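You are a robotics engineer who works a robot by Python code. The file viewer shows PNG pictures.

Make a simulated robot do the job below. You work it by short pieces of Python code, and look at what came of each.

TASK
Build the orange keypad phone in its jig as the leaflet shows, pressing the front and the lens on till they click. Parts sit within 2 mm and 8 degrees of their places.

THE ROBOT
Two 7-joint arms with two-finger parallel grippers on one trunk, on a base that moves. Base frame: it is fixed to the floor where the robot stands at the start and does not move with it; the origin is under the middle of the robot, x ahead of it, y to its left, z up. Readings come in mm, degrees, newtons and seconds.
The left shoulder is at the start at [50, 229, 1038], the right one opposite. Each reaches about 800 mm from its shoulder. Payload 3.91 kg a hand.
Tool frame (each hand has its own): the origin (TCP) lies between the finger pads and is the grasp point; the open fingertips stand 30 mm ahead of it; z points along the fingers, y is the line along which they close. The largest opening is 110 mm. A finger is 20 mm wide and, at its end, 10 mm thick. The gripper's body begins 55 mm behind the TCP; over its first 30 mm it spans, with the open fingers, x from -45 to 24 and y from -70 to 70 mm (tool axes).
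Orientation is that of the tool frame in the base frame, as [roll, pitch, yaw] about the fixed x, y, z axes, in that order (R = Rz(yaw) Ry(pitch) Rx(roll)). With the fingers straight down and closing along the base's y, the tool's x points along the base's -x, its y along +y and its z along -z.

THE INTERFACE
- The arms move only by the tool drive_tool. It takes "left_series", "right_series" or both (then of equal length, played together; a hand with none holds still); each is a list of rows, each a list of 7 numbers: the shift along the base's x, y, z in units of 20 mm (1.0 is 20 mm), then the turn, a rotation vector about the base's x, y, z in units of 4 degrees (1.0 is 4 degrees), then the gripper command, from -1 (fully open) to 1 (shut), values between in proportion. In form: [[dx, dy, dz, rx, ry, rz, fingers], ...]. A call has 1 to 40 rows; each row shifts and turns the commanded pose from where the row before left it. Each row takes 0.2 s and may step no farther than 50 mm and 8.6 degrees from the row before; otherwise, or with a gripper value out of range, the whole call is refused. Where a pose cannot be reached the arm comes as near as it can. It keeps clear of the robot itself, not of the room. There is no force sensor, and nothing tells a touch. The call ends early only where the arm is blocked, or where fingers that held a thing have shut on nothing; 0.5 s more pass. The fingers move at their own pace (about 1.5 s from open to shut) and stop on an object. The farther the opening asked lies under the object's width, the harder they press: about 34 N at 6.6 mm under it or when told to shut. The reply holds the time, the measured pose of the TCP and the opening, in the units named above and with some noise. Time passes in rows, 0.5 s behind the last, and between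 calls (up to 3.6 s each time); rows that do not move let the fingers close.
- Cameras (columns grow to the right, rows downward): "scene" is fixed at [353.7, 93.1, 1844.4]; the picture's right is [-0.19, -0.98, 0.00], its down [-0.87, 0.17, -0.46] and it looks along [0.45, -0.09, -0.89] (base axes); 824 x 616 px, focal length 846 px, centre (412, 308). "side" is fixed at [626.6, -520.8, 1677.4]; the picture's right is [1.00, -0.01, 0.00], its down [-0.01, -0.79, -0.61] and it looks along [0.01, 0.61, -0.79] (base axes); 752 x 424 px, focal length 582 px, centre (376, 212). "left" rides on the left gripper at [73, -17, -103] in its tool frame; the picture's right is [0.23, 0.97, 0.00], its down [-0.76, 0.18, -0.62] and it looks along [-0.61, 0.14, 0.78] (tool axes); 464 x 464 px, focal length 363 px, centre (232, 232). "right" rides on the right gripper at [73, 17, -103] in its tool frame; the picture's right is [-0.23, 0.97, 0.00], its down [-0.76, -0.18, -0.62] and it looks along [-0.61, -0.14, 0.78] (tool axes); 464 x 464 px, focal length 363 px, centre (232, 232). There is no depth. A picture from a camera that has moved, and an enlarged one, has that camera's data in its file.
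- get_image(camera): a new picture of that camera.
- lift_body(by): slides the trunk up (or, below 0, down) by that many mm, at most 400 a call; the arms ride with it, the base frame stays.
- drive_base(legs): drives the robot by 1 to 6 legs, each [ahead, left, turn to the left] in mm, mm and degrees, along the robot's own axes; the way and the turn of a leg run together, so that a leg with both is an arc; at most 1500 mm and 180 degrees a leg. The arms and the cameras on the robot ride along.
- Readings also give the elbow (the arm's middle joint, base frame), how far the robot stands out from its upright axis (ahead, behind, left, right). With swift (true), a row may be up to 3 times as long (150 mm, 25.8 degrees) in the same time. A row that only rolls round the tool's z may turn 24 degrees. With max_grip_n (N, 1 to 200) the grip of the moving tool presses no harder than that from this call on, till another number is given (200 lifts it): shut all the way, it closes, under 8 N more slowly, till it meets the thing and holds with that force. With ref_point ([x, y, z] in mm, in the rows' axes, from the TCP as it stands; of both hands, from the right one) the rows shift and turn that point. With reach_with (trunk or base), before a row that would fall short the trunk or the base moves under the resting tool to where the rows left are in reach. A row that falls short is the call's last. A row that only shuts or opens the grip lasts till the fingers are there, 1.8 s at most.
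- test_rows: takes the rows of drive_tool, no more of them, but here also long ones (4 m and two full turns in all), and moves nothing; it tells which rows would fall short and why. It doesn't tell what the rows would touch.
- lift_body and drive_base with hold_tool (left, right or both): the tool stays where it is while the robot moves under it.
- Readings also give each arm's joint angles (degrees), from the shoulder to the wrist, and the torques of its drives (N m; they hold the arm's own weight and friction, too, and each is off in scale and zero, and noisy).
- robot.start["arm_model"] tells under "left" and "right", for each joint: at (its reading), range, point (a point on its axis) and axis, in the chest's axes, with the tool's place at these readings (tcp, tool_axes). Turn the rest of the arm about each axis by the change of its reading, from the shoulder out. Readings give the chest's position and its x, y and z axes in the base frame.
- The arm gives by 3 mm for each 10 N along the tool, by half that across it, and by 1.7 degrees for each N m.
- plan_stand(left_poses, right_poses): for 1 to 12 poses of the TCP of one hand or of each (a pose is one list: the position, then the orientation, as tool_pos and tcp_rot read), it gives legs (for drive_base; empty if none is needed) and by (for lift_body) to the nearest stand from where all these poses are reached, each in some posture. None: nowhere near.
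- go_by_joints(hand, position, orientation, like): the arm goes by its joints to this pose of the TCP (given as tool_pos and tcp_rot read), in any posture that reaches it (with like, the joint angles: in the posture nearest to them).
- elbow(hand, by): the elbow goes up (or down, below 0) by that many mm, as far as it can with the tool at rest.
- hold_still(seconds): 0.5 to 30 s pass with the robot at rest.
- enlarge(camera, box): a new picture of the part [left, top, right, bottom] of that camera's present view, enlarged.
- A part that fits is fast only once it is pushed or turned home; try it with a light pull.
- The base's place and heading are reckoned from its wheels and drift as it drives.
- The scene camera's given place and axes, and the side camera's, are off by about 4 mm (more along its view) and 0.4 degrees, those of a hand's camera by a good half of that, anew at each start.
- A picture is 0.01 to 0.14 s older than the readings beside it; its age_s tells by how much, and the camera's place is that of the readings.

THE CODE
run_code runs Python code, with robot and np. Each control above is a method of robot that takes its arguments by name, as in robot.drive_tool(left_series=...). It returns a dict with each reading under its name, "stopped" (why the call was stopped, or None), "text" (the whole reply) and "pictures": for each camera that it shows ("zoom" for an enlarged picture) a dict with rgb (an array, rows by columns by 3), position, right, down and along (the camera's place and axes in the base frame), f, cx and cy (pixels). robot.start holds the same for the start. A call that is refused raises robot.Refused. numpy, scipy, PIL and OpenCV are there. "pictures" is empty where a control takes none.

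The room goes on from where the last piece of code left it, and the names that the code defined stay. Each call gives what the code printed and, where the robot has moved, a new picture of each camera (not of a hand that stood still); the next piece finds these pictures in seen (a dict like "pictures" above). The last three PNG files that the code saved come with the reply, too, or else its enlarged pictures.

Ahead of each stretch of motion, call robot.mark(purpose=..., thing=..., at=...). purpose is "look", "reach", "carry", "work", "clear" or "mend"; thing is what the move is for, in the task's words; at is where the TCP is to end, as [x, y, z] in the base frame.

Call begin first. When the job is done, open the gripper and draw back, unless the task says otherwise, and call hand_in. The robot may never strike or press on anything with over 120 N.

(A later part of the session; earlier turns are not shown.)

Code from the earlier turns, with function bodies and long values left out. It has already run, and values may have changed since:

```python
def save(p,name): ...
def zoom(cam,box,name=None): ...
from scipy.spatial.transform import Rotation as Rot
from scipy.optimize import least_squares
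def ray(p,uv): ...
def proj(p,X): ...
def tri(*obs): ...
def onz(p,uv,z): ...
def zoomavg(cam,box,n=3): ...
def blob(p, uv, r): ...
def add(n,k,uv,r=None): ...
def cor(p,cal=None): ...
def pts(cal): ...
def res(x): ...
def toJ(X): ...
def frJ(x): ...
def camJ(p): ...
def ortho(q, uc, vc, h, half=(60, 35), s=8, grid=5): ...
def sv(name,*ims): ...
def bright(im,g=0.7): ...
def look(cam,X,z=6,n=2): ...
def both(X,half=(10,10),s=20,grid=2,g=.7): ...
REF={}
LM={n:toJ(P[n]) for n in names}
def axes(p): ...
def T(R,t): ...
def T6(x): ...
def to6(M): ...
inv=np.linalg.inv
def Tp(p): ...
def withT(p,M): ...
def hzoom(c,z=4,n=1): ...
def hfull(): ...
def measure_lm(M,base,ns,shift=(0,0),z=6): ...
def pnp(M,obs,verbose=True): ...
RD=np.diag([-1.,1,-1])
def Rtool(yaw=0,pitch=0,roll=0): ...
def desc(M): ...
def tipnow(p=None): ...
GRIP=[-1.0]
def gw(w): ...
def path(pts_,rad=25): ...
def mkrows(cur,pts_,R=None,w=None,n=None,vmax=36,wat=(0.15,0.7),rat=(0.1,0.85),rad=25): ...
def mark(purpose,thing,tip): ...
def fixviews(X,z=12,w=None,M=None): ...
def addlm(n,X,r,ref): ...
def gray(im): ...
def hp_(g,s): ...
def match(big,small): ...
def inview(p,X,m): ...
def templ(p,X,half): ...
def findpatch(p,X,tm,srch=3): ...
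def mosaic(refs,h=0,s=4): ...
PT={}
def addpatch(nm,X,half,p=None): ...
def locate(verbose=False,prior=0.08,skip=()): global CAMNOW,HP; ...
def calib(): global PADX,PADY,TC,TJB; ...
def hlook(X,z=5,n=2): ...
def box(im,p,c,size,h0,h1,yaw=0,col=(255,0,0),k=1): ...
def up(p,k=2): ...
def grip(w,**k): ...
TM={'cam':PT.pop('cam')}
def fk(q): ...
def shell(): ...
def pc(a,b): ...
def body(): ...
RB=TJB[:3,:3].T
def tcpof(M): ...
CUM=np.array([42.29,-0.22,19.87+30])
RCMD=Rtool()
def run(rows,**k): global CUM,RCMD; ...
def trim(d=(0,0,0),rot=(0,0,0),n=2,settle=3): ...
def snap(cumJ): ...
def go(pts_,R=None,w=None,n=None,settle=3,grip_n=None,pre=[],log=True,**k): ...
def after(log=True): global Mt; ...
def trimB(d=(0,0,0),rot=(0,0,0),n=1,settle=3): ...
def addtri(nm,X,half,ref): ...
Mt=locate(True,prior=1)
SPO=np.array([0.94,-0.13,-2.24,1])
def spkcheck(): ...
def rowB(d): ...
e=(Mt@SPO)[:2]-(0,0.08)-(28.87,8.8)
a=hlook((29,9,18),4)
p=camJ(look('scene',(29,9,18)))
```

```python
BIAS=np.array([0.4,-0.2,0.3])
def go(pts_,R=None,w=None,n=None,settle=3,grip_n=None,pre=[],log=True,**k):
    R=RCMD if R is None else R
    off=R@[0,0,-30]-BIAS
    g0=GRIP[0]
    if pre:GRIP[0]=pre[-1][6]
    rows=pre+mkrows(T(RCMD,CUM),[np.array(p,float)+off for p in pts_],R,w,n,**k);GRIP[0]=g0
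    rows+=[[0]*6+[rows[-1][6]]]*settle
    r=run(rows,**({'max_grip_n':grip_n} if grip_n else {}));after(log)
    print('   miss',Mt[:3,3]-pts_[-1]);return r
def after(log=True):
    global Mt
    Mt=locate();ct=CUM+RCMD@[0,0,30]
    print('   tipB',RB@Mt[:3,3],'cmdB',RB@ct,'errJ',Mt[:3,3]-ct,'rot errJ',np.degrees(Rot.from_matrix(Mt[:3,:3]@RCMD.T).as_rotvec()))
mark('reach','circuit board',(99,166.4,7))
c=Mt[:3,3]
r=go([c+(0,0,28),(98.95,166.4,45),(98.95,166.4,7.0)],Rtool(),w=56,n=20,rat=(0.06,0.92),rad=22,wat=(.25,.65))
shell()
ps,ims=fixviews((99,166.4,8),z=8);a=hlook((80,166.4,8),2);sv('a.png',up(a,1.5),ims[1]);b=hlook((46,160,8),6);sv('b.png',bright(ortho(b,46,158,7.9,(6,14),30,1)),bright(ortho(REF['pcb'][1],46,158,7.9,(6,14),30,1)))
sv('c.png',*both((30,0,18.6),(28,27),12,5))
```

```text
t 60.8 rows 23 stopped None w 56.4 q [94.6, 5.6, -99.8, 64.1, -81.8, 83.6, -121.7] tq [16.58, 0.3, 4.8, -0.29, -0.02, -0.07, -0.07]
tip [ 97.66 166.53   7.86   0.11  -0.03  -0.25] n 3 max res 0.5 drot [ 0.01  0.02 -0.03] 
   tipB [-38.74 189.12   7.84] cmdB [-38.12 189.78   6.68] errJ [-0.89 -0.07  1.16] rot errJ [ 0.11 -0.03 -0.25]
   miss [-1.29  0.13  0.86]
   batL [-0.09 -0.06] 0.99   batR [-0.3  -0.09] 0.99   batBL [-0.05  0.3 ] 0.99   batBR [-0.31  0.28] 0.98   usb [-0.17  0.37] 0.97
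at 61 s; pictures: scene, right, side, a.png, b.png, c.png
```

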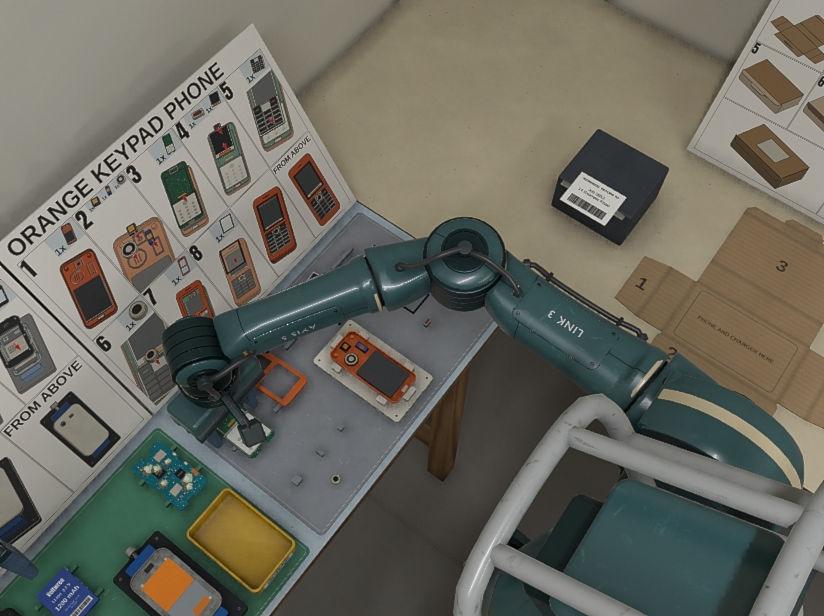

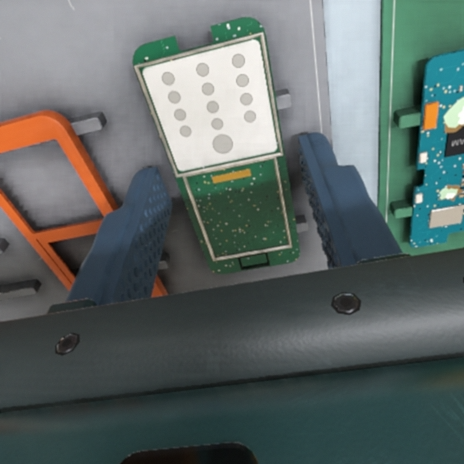

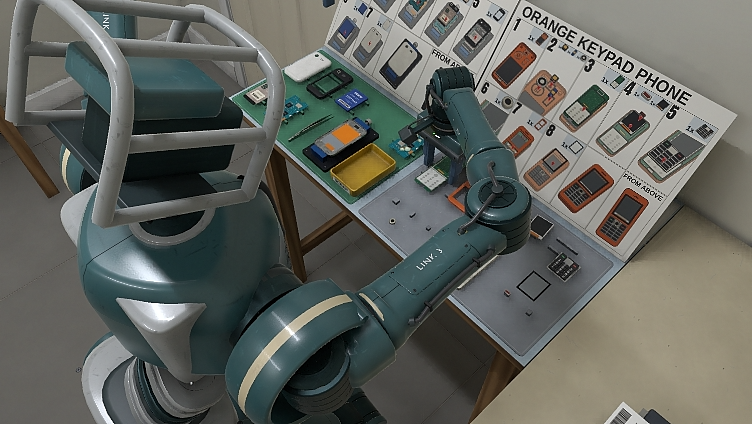

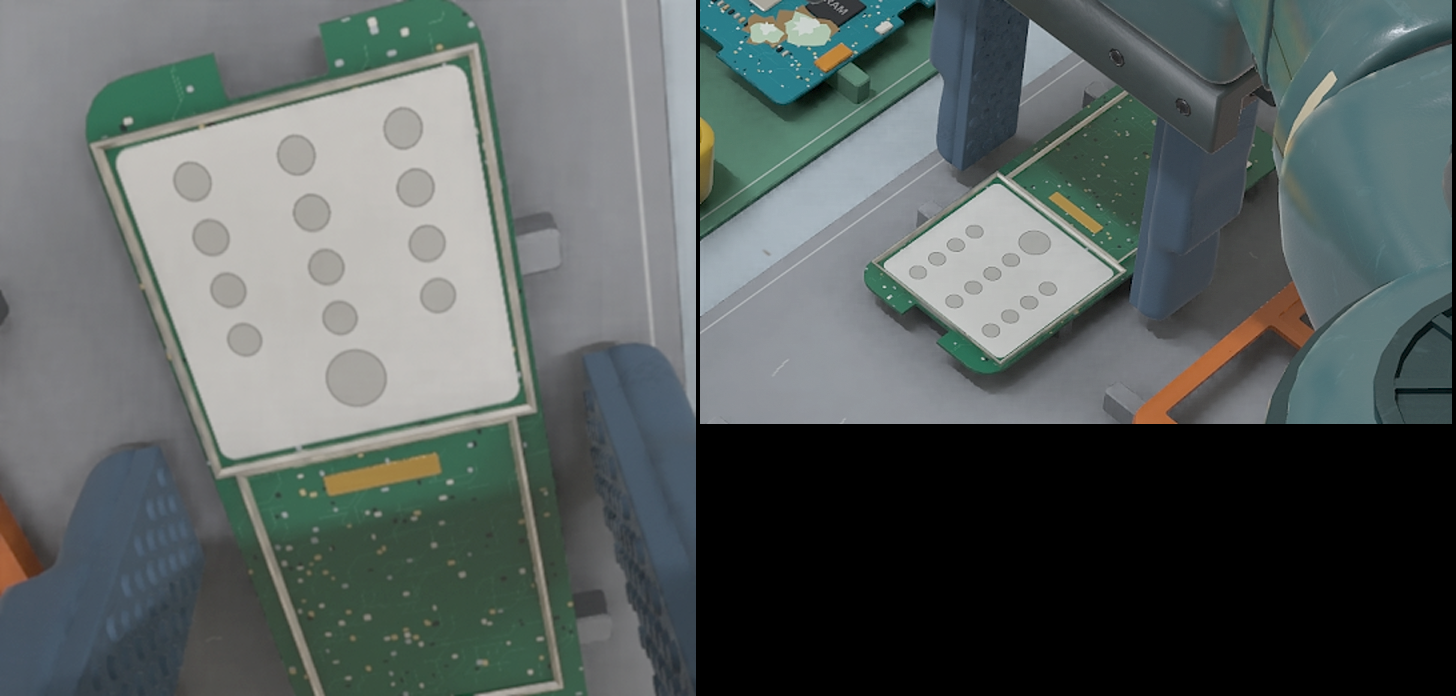

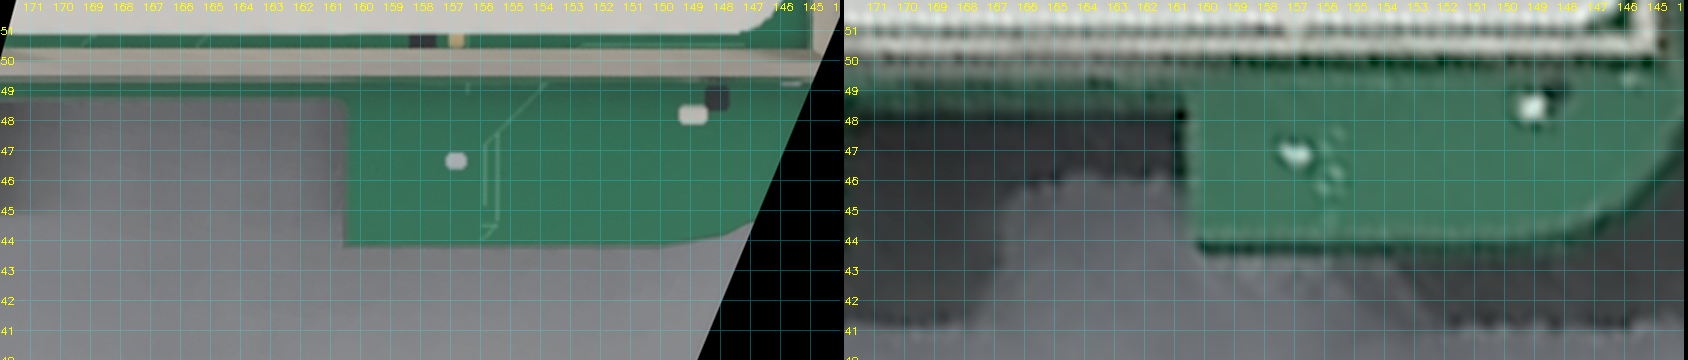

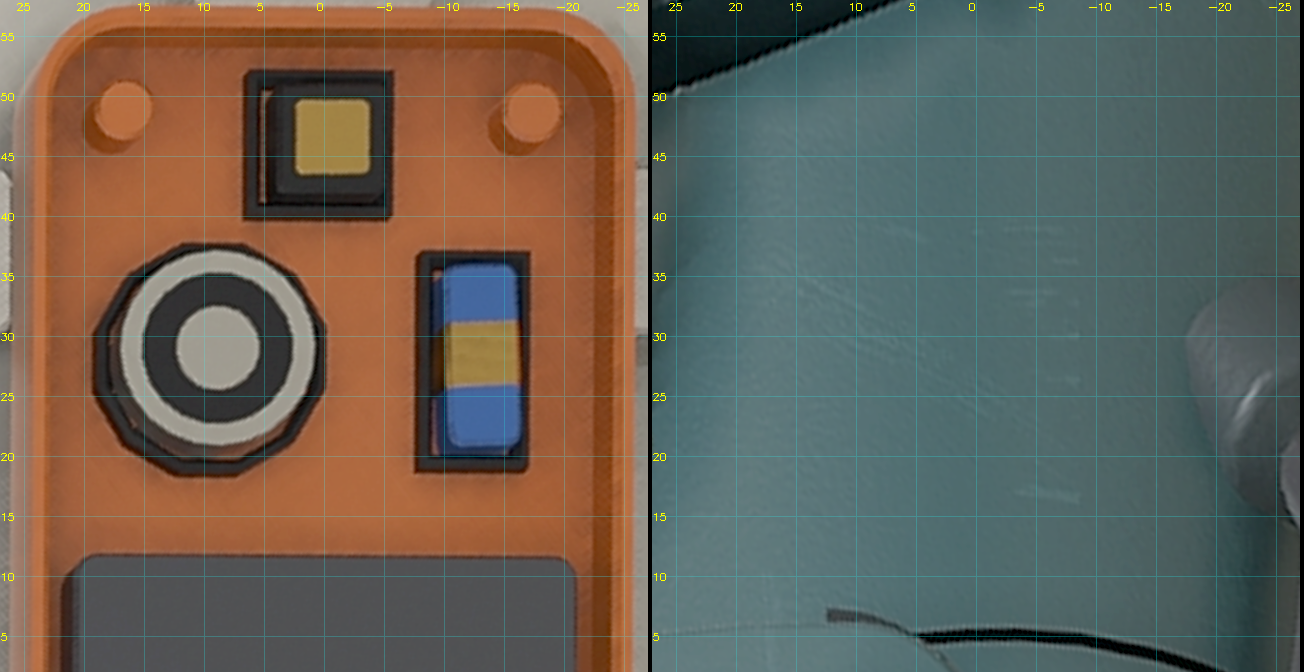

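```python
PCB0=T(np.eye(3),[99.0,166.38,8.0]);PCBM=['pcb_bl','pcb_br','pcb_big']
for nm,X in dict(p1=(135,174,8),p2=(128,163,8),p3=(112,153,8),p4=(108,172,8),p5=(148,153,8),p6=(149,181,8)).items():
    addtri(nm,X,(3,3),REF['pcb']);PCBM.append(nm)
for nm in ['dot0','dot7']:addpatch(nm,LM[nm],(3,3),REF['pcb'][0]);PCBM.append(nm)
Mt=locate(True)
trim((0,0,-1.1),(0,0,0),n=1,settle=2)
if 6.3<Mt[2,3]<7.15:
    for nm in PCBM:TM[nm]=PT.pop(nm)
    grip(0,max_grip_n=6);after()
    def objpose(M0,ref0,ms,cams=('hand','scene','side'),srch=1.5):
        # pose of a part from its printed marks, seen by all cameras
        ob=[];X0={n:(inv(ref0)@np.r_[LM[n],1]) for n in ms};c=M0[:3,3]
        fx=[camJ(look(k,c,z=5)) for k in cams if k!='hand']
        for n in ms:
            X=(M0@X0[n])[:3];pl=list(fx)
            if 'hand' in cams:
                cc=proj(withT(HP,CAMNOW),X)
                if min(cc)>12 and max(cc)<452:pl.append(hlook(X,5,1))
            for p in pl:
                if not inview(p,X,4):continue
                uv,sc=findpatch(p,X,TM[n],srch)
                if sc>0.85:ob.append((n,p,uv))
        def f(x):
            M=M0@T6(x);return np.concatenate([(proj(p,(M@X0[n])[:3])-uv)/(0.6 if p['cam']=='right' else .25) for n,p,uv in ob]+[x/2])
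        s=least_squares(f,np.zeros(6),loss='cauchy');M=M0@T6(s.x)
        print('obj',to6(M),{k:sum(o[1]['cam']==k for o in ob) for k in('right','scene','side')},'med res %.2f'%np.median(abs(s.fun[:-6])))
        return M
    Mp=objpose(PCB0,PCB0,PCBM);INH=inv(Mt)@Mp;print(to6(T(RD,[0,0,0])@INH))
```

```text
p1 [134.99 174.03   8.03] 0.02 0.99
p2 [127.99 163.03   8.  ] 0.01 0.98
p3 [111.98 153.03   8.03] 0.02 0.98
p4 [108.01 172.03   7.97] 0.02 0.98
p5 [147.98 153.03   8.01] 0.01 0.98
p6 [148.99 181.03   8.01] 0.02 0.97
tip [ 97.68 166.56   7.77   0.1    0.02  -0.19] n 11 max res 0.4 drot [ 0.05  0.04 -0.09] {'pcb_bl': 0.1, 'pcb_br': 0.4, 'pcb_big': 0.2, 'p1': 0.0, 'p2': 0.1, 'p3': 0.1, 'p4': 0.1, 'p5': 0.3, 'p6': 0.2, 'dot0': 0.1, 'dot7': 0.1}
t 61.5 rows 3 stopped None w 56.4 q [94.5, 5.6, -99.8, 64.1, -81.8, 83.5, -121.7] tq [15.83, 0.32, 4.9, -0.36, -0.06, -0.1, -0.06]
tip [ 97.65 166.61   6.94   0.02   0.05  -0.2 ] n 11 max res 0.4 drot [ 0.    0.12 -0.05] 
   tipB [-38.8  189.18   6.92] cmdB [-38.12 189.78   5.58] errJ [-0.9   0.01  1.34] rot errJ [ 0.02  0.05 -0.2 ]
t 62.7 rows 1 stopped None w 45.8 q [94.5, 5.6, -99.8, 64.1, -81.8, 83.5, -121.7] tq [16.32, 0.26, 4.89, -0.12, -0.05, -0.02, -0.07]
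tip [ 97.94 165.51   7.03  -0.04   0.07  -0.31] n 0 max res -1.0 drot [0. 0. 0.] 
   tipB [-37.85 188.56   7.01] cmdB [-38.12 189.78   5.58] errJ [-0.61 -1.09  1.43] rot errJ [-0.04  0.07 -0.31]
obj [ 98.17 165.73   9.62   0.2    0.    -0.12] {'right': 11, 'scene': 0, 'side': 7} med res 1.08
[ 0.22  0.21  2.59  0.24 -0.07  0.19]
at 63 s; pictures: scene, right, side, 881_zoom.png, 882_zoom.png, 883_zoom.png
```

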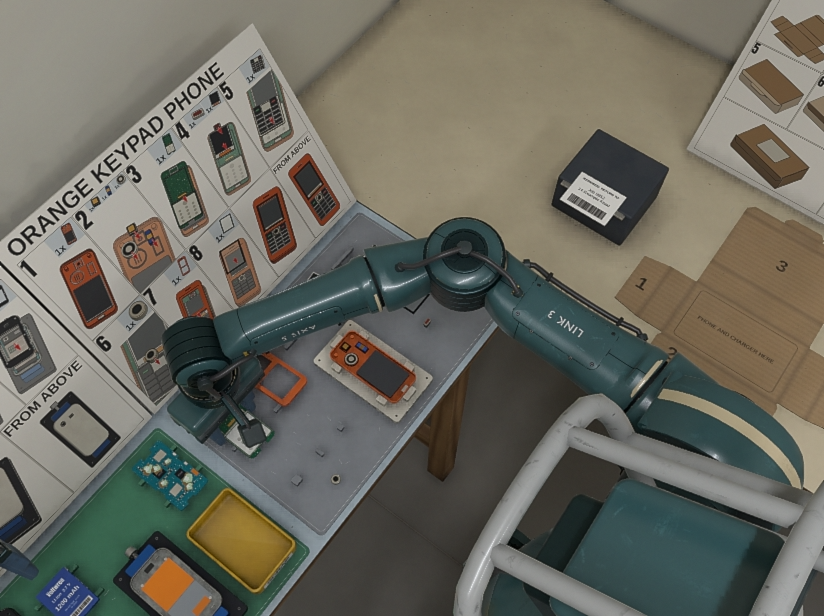

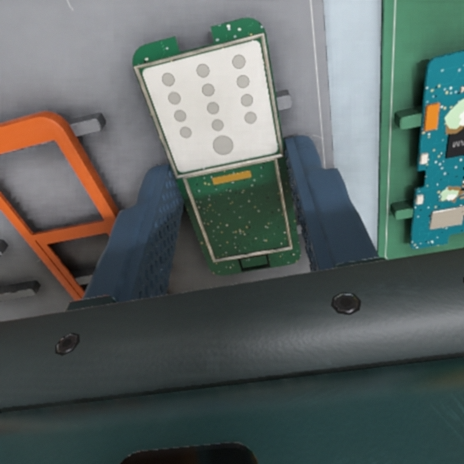

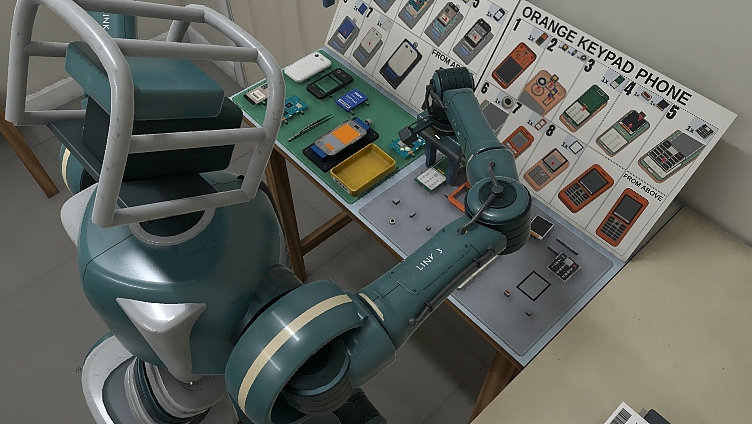

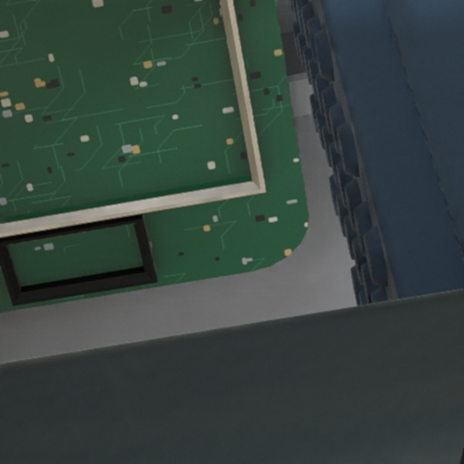

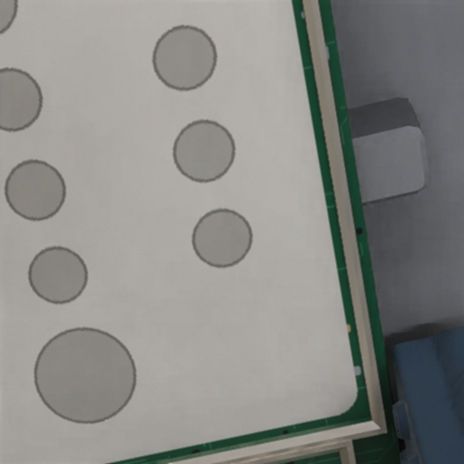

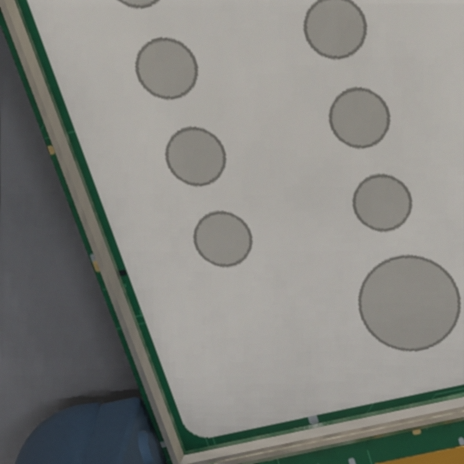

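```python
def objpose(M0,ref0,ms,cams=('hand','scene','side'),srch=1.5,lock=None):
    ob=[];X0={n:(inv(ref0)@np.r_[LM[n],1]) for n in ms};c=M0[:3,3]
    fx=[camJ(look(k,c,z=5)) for k in cams if k!='hand']
    for n in ms:
        X=(M0@X0[n])[:3];pl=list(fx)
        if 'hand' in cams:
            cc=proj(withT(HP,CAMNOW),X)
            if min(cc)>12 and max(cc)<452:pl.append(hlook(X,5,1))
        for p in pl:
            if not inview(p,X,4):continue
            # rectify in the part's own reference pose
            q=withT(p,ref0@inv(M0)@Tp(p));uv,sc=findpatch(q,LM[n],TM[n],srch)
            if sc>0.85:ob.append((n,p,uv))
    sig=np.full(6,3.)
    if lock is not None:sig[list(lock)]=0.003
    def f(x):
        M=M0@T6(x);return np.concatenate([(proj(p,(M@X0[n])[:3])-uv)/(0.6 if p['cam']=='right' else .25) for n,p,uv in ob]+[x/sig])
    s=least_squares(f,np.zeros(6),loss='soft_l1');M=M0@T6(s.x)
    print('obj',to6(M),{k:sum(o[1]['cam']==k for o in ob) for k in('right','scene','side')},'res med %.2f max %.1f'%(np.median(abs(s.fun[:-6])),abs(s.fun[:-6]).max()) if ob else '')
    return M
Mp=objpose(T(np.eye(3),Mt[:3,3]+(1.35,0,1.1)),PCB0,PCBM,('hand',));INH=inv(Mt)@Mp;print(to6(T(RD,[0,0,0])@INH))
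SHM=['batL','batR','batBL','batBR','usb']
for nm,X in dict(cTL=(54,22,20),cTR=(54,-22,20),postL=(49,17,19),postR=(49,-17,19)).items():
    addpatch(nm,X,(3,3),REF['jig'][0]);TM[nm]=PT.pop(nm);SHM.append(nm)
SH0=T(np.eye(3),[0,0,20]);Ms=objpose(SH0,SH0,SHM,('scene',),lock=(2,3,4))
sv('a.png',*[np.vstack([bright(ortho(p,u,v,20,(4,4),36,1)) for p in REF['jig']]) for u,v in((55,0),(-55,-12),(20,23),(20,-23))])
```

```text
obj [ 99.34 165.46   8.28   0.09  -0.    -0.13] {'right': 11, 'scene': 0, 'side': 0} res med 0.11 max 0.4
[ 1.4  -0.05  1.25  0.13 -0.08  0.18]
obj [-0.22  0.02 20.   -0.   -0.   -0.38] {'right': 0, 'scene': 9, 'side': 0} res med 0.33 max 2.0
at 63 s; pictures: a.png
```

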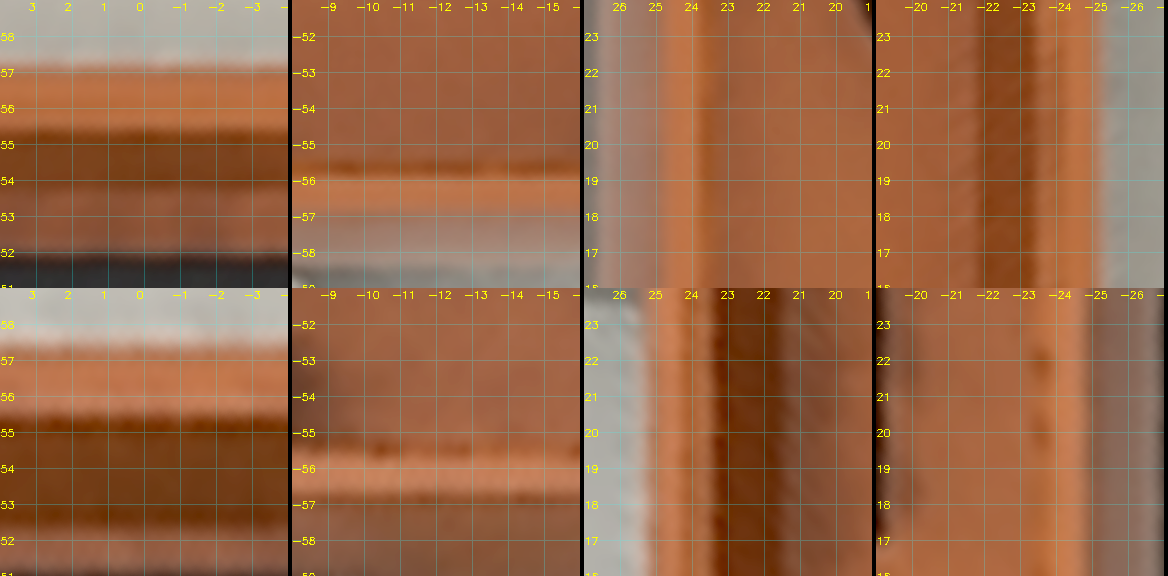

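```python
BIAS=np.array([0.55,-0.15,0.5])
mark('carry','circuit board',(-1.62,0.08,21.6))
c=np.array([97.65,166.6,7])
r=go([c+(0,0,36),(-1.62,0.08,48),(-1.62,0.08,21.7)],Rtool(yaw=-0.45),n=17,rad=20)
Mp=objpose(Mt@INH,PCB0,PCBM);print('rel',to6(inv(Ms)@Mp))
ps,ims=fixviews((0,0,20),z=6);sv('a.png',*ims)
```

```text
t 66.8 rows 20 stopped None w 45.8 q [100.0, 42.6, -101.5, 108.2, -84.4, 83.2, -114.8] tq [12.96, -0.99, 5.63, 0.03, -0.06, -0.16, -0.07]
tip [-2.29 -0.08 21.34  0.03  0.03 -0.22] n 7 max res 2.6 drot [ 0.05  0.07 -0.06] 
   tipB [-1.65 -1.58 21.34] cmdB [-1.77 -1.28 21.2 ] errJ [-0.12 -0.31  0.14] rot errJ [0.03 0.03 0.23]
   miss [-0.67 -0.16 -0.36]
obj [-0.97 -0.11 22.78  0.24  0.09 -0.04] {'right': 11, 'scene': 4, 'side': 6} res med 0.25 max 1.2
rel [-0.75 -0.14  2.78  0.24  0.09  0.35]
at 67 s; pictures: scene, right, side, a.png
```

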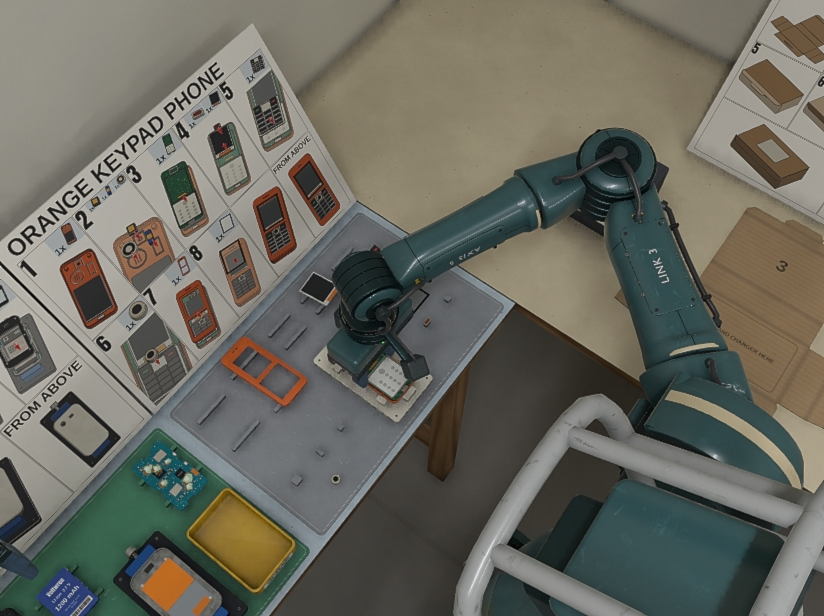

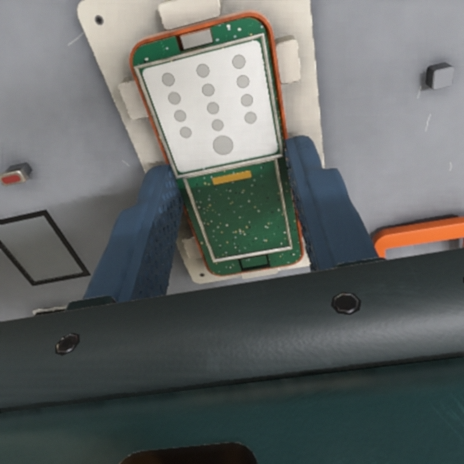

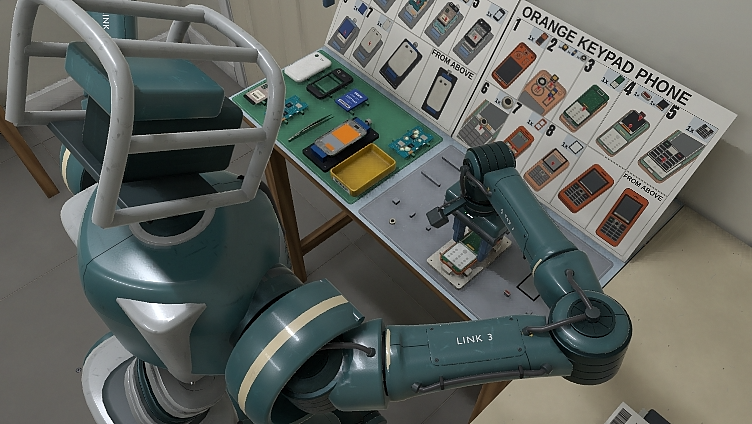

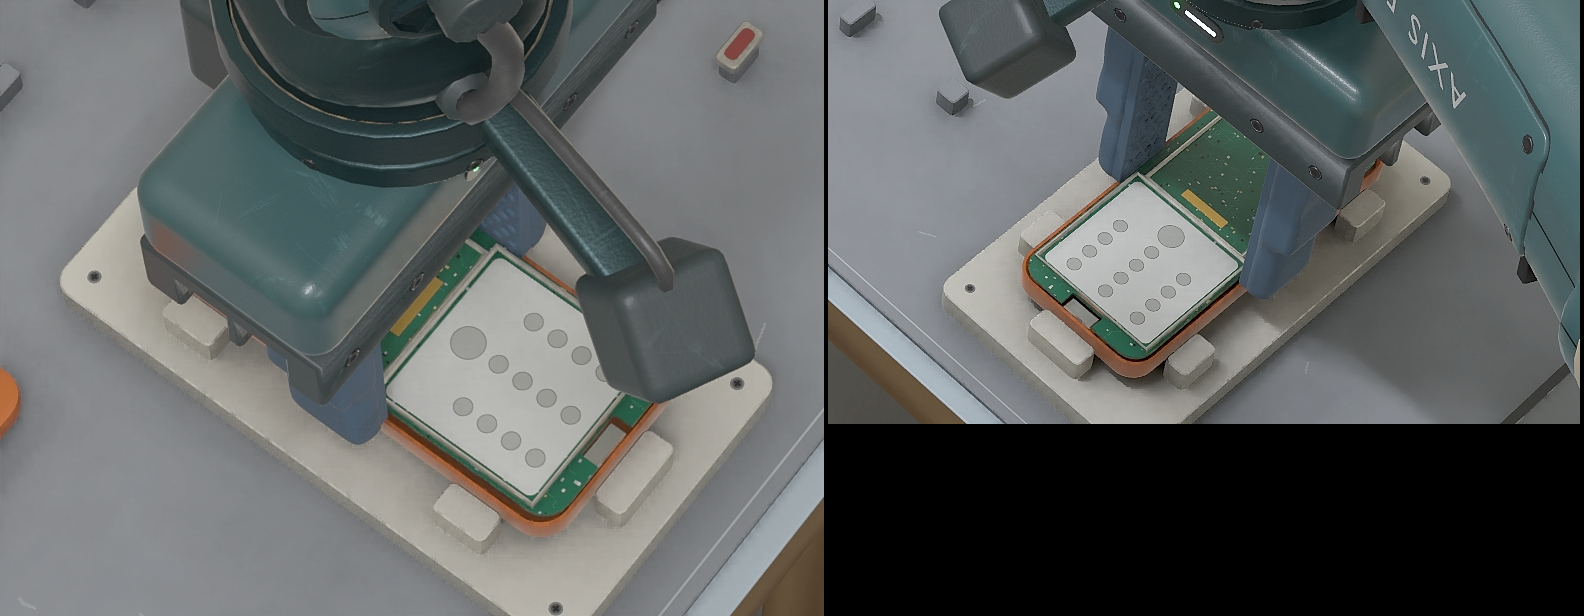

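```python
trimB((0.1,0.85,0),(0,0,-0.3),n=1)
Mp=objpose(Mt@INH,PCB0,PCBM);print('rel',to6(inv(Ms)@Mp))
```

```text
t 67.7 rows 4 stopped None w 45.8 q [100.0, 42.4, -101.5, 108.0, -84.4, 83.2, -114.4] tq [13.03, -0.06, 5.53, -0.05, 0.0, -0.08, -0.08]
tip [-1.48  0.69 21.32 -0.01 -0.01 -0.72] n 6 max res 2.5 drot [ 0.03  0.11 -0.08] 
   tipB [-1.57 -0.47 21.32] cmdB [-1.67 -0.43 21.2 ] errJ [ 0.05 -0.1   0.12] rot errJ [-0.01 -0.01  0.03]
obj [-0.16  0.63 22.74  0.27  0.06 -0.53] {'right': 11, 'scene': 4, 'side': 6} res med 0.42 max 1.6
rel [ 0.06  0.61  2.74  0.27  0.06 -0.15]
at 68 s; pictures: scene, side, 954_zoom.png, 955_zoom.png, 956_zoom.png
```

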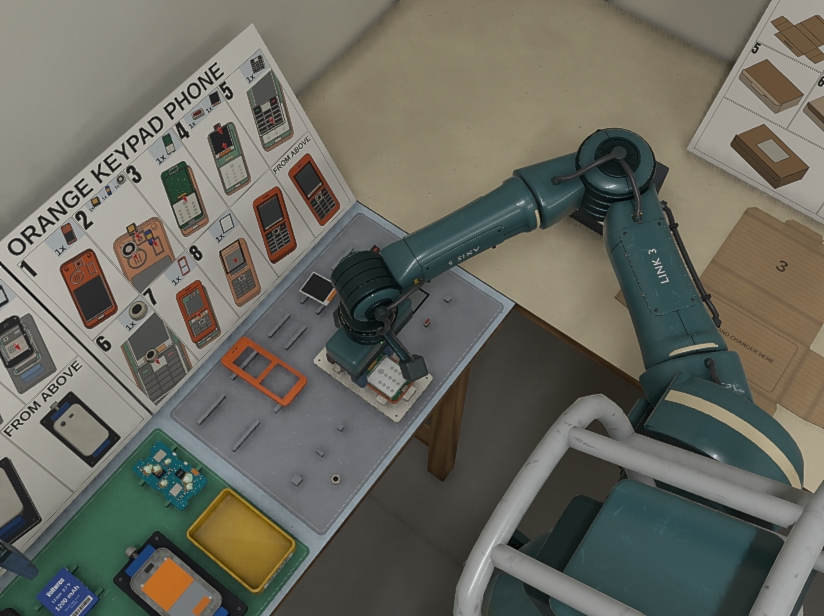

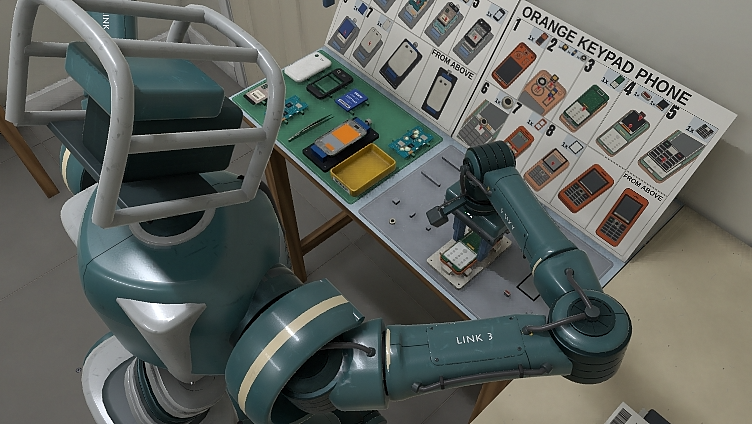

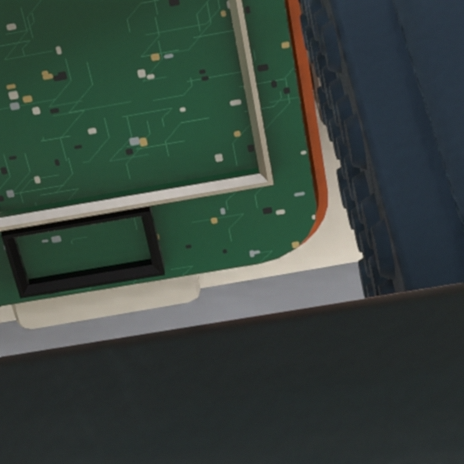

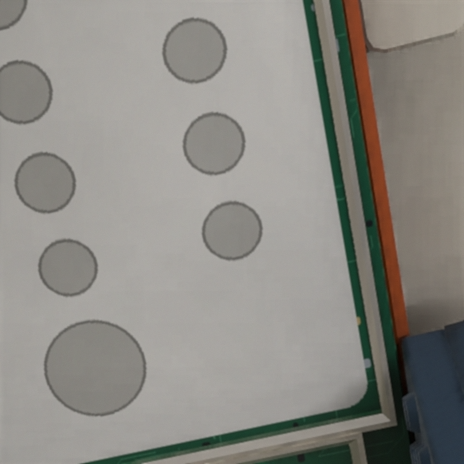

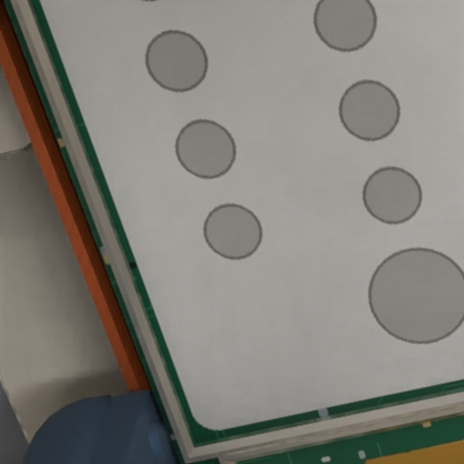

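```python
mark('clear','circuit board',Mt[:3,3]);grip(52);after()
Mp=objpose(T(Mp[:3,:3],(-0.2,0.3,20.2)),PCB0,PCBM,srch=2)
ps,ims=fixviews((0,0,20),z=6);sv('a.png',*ims)
a=hlook((-45,0,20),2.5);b=hlook((45,0,20),3.5);sv('b.png',up(a,1.5),up(b,1.5))
```

```text
t 68.3 rows 1 stopped None w 52.0 q [100.0, 42.4, -101.5, 107.9, -84.4, 83.2, -114.5] tq [13.05, -1.12, 5.58, 0.54, -0.05, -0.13, -0.01]
tip [-0.94 -0.17 21.35  0.04 -0.01 -0.72] n 7 max res 2.6 drot [ 0.03  0.1  -0.08] 
   tipB [-0.59 -0.75 21.35] cmdB [-1.67 -0.43 21.2 ] errJ [ 0.59 -0.96  0.15] rot errJ [ 0.04 -0.01  0.03]
obj [ 0.15  0.13 20.05  0.05  0.04 -0.45] {'right': 11, 'scene': 4, 'side': 6} res med 0.25 max 0.9
at 68 s; pictures: scene, right, side, a.png, b.png
```

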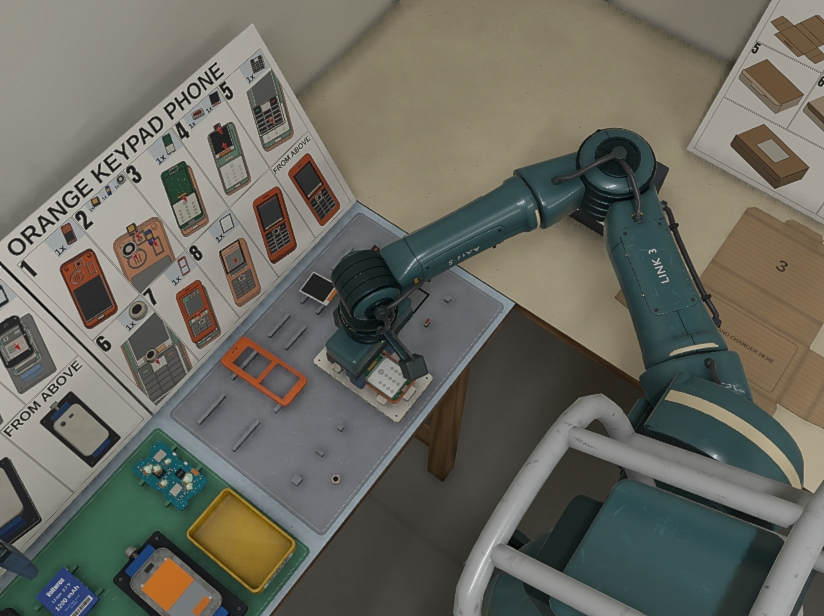

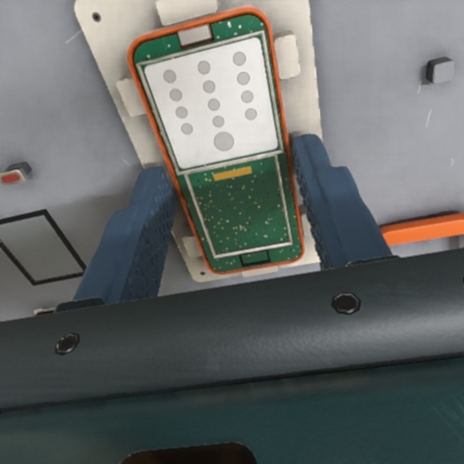

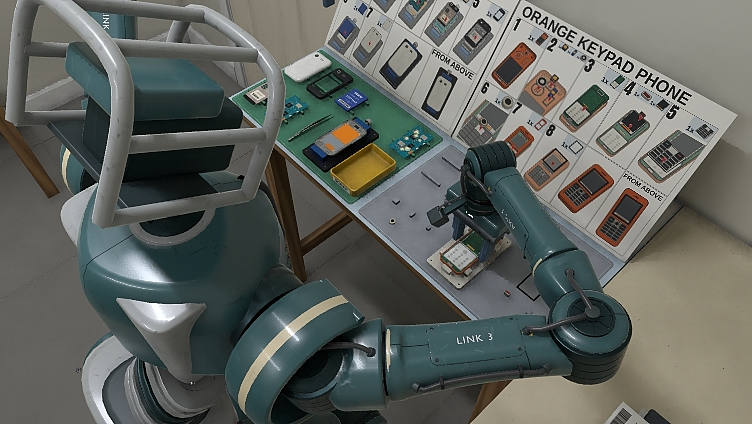

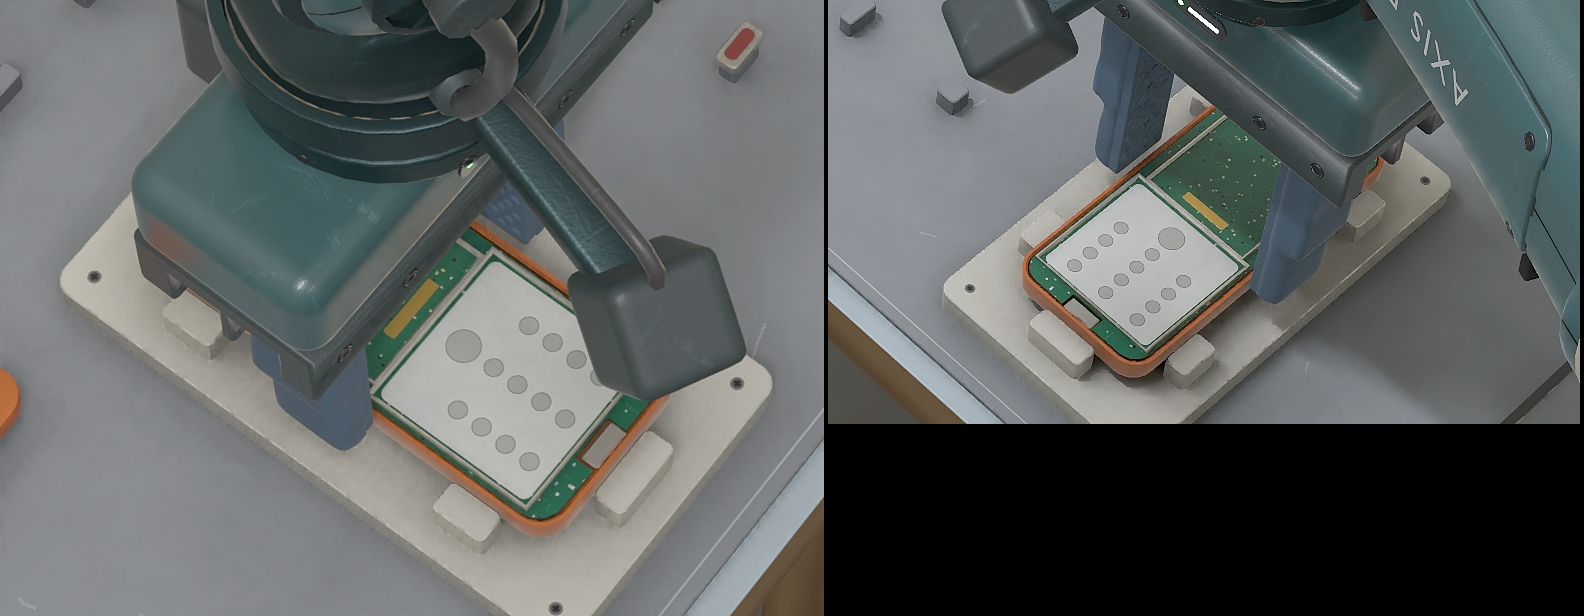

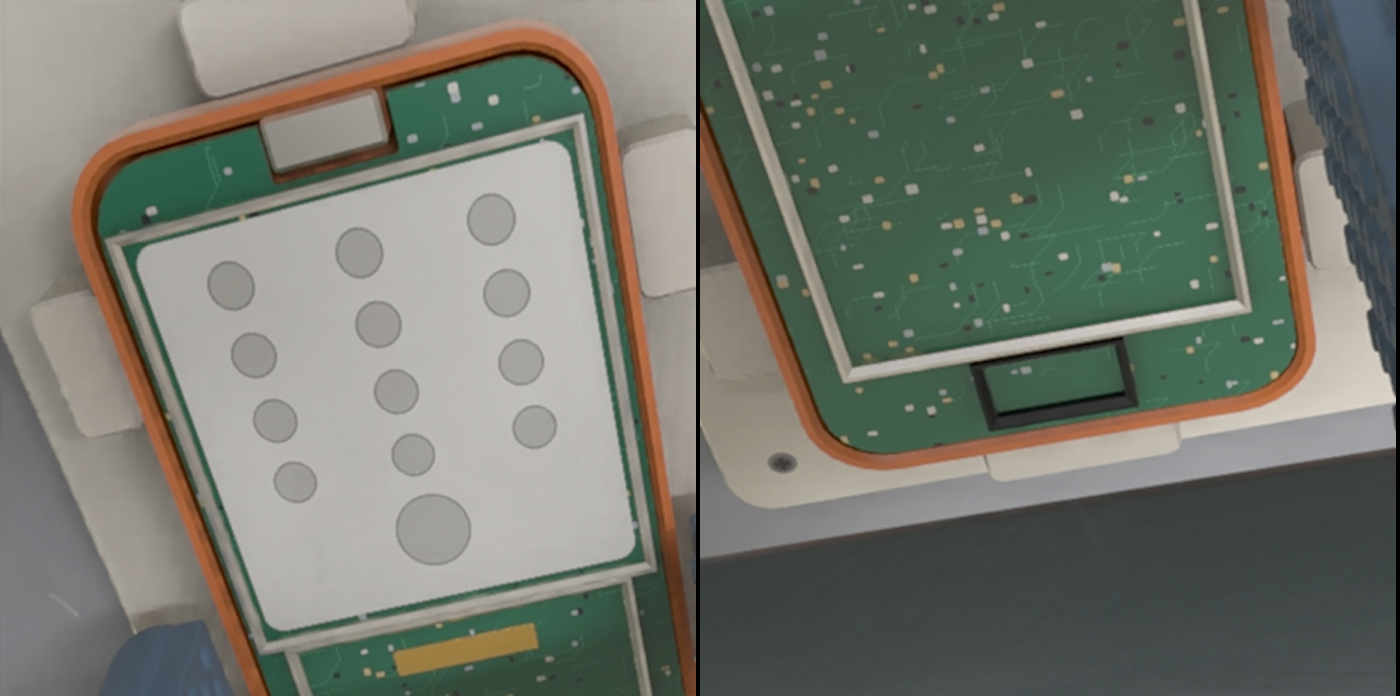

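```python
MPCB=Mp.copy()
def inframe(p,M):return withT(p,inv(M)@Tp(p))
b=hlook((49,0,20),6)
sv('c.png',*[np.vstack([bright(ortho(q,49,0,h,(7,9),28,1),.55) for h in (0,1.6)]) for q in (inframe(b,MPCB),inframe(REF['pcb'][0],PCB0),inframe(REF['pcb'][1],PCB0))])
for k in ['l_bl','l_br','l_tl','l_tr']:TM[k]=PT.pop(k)
BIAS=np.array([0.5,-0.6,0.7])
mark('reach','earpiece',(-16,-100,8.5))
c=Mt[:3,3]
r=go([c+(0,0,24),(-16,-100,42),(-16,-100,8.5)],Rtool(),w=20,n=12,rad=20,wat=(.2,.65))
a=hlook((-16,-100,9),4);ps,ims=fixviews((-16,-100,9),w=r['right_width']+.5,M=Mt);sv('b.png',up(a,1.3),ims[0])
```

```text
t 71.4 rows 15 stopped None w 18.8 q [100.7, 59.6, -104.6, 112.7, -87.1, 82.9, -127.3] tq [11.11, -1.13, 5.48, 0.3, -0.01, -0.09, -0.07]
tip [-16.53 -99.49   8.47   0.11  -0.1   -0.04] n 4 max res 1.2 drot [ 0.04  0.05 -0.08] 
   tipB [ 54.23 -85.02   8.48] cmdB [ 54.2  -84.94   7.81] errJ [-0.03 -0.09  0.67] rot errJ [ 0.11 -0.1  -0.04]
   miss [-0.53  0.51 -0.03]
at 71 s; pictures: scene, right, side, c.png, b.png
```

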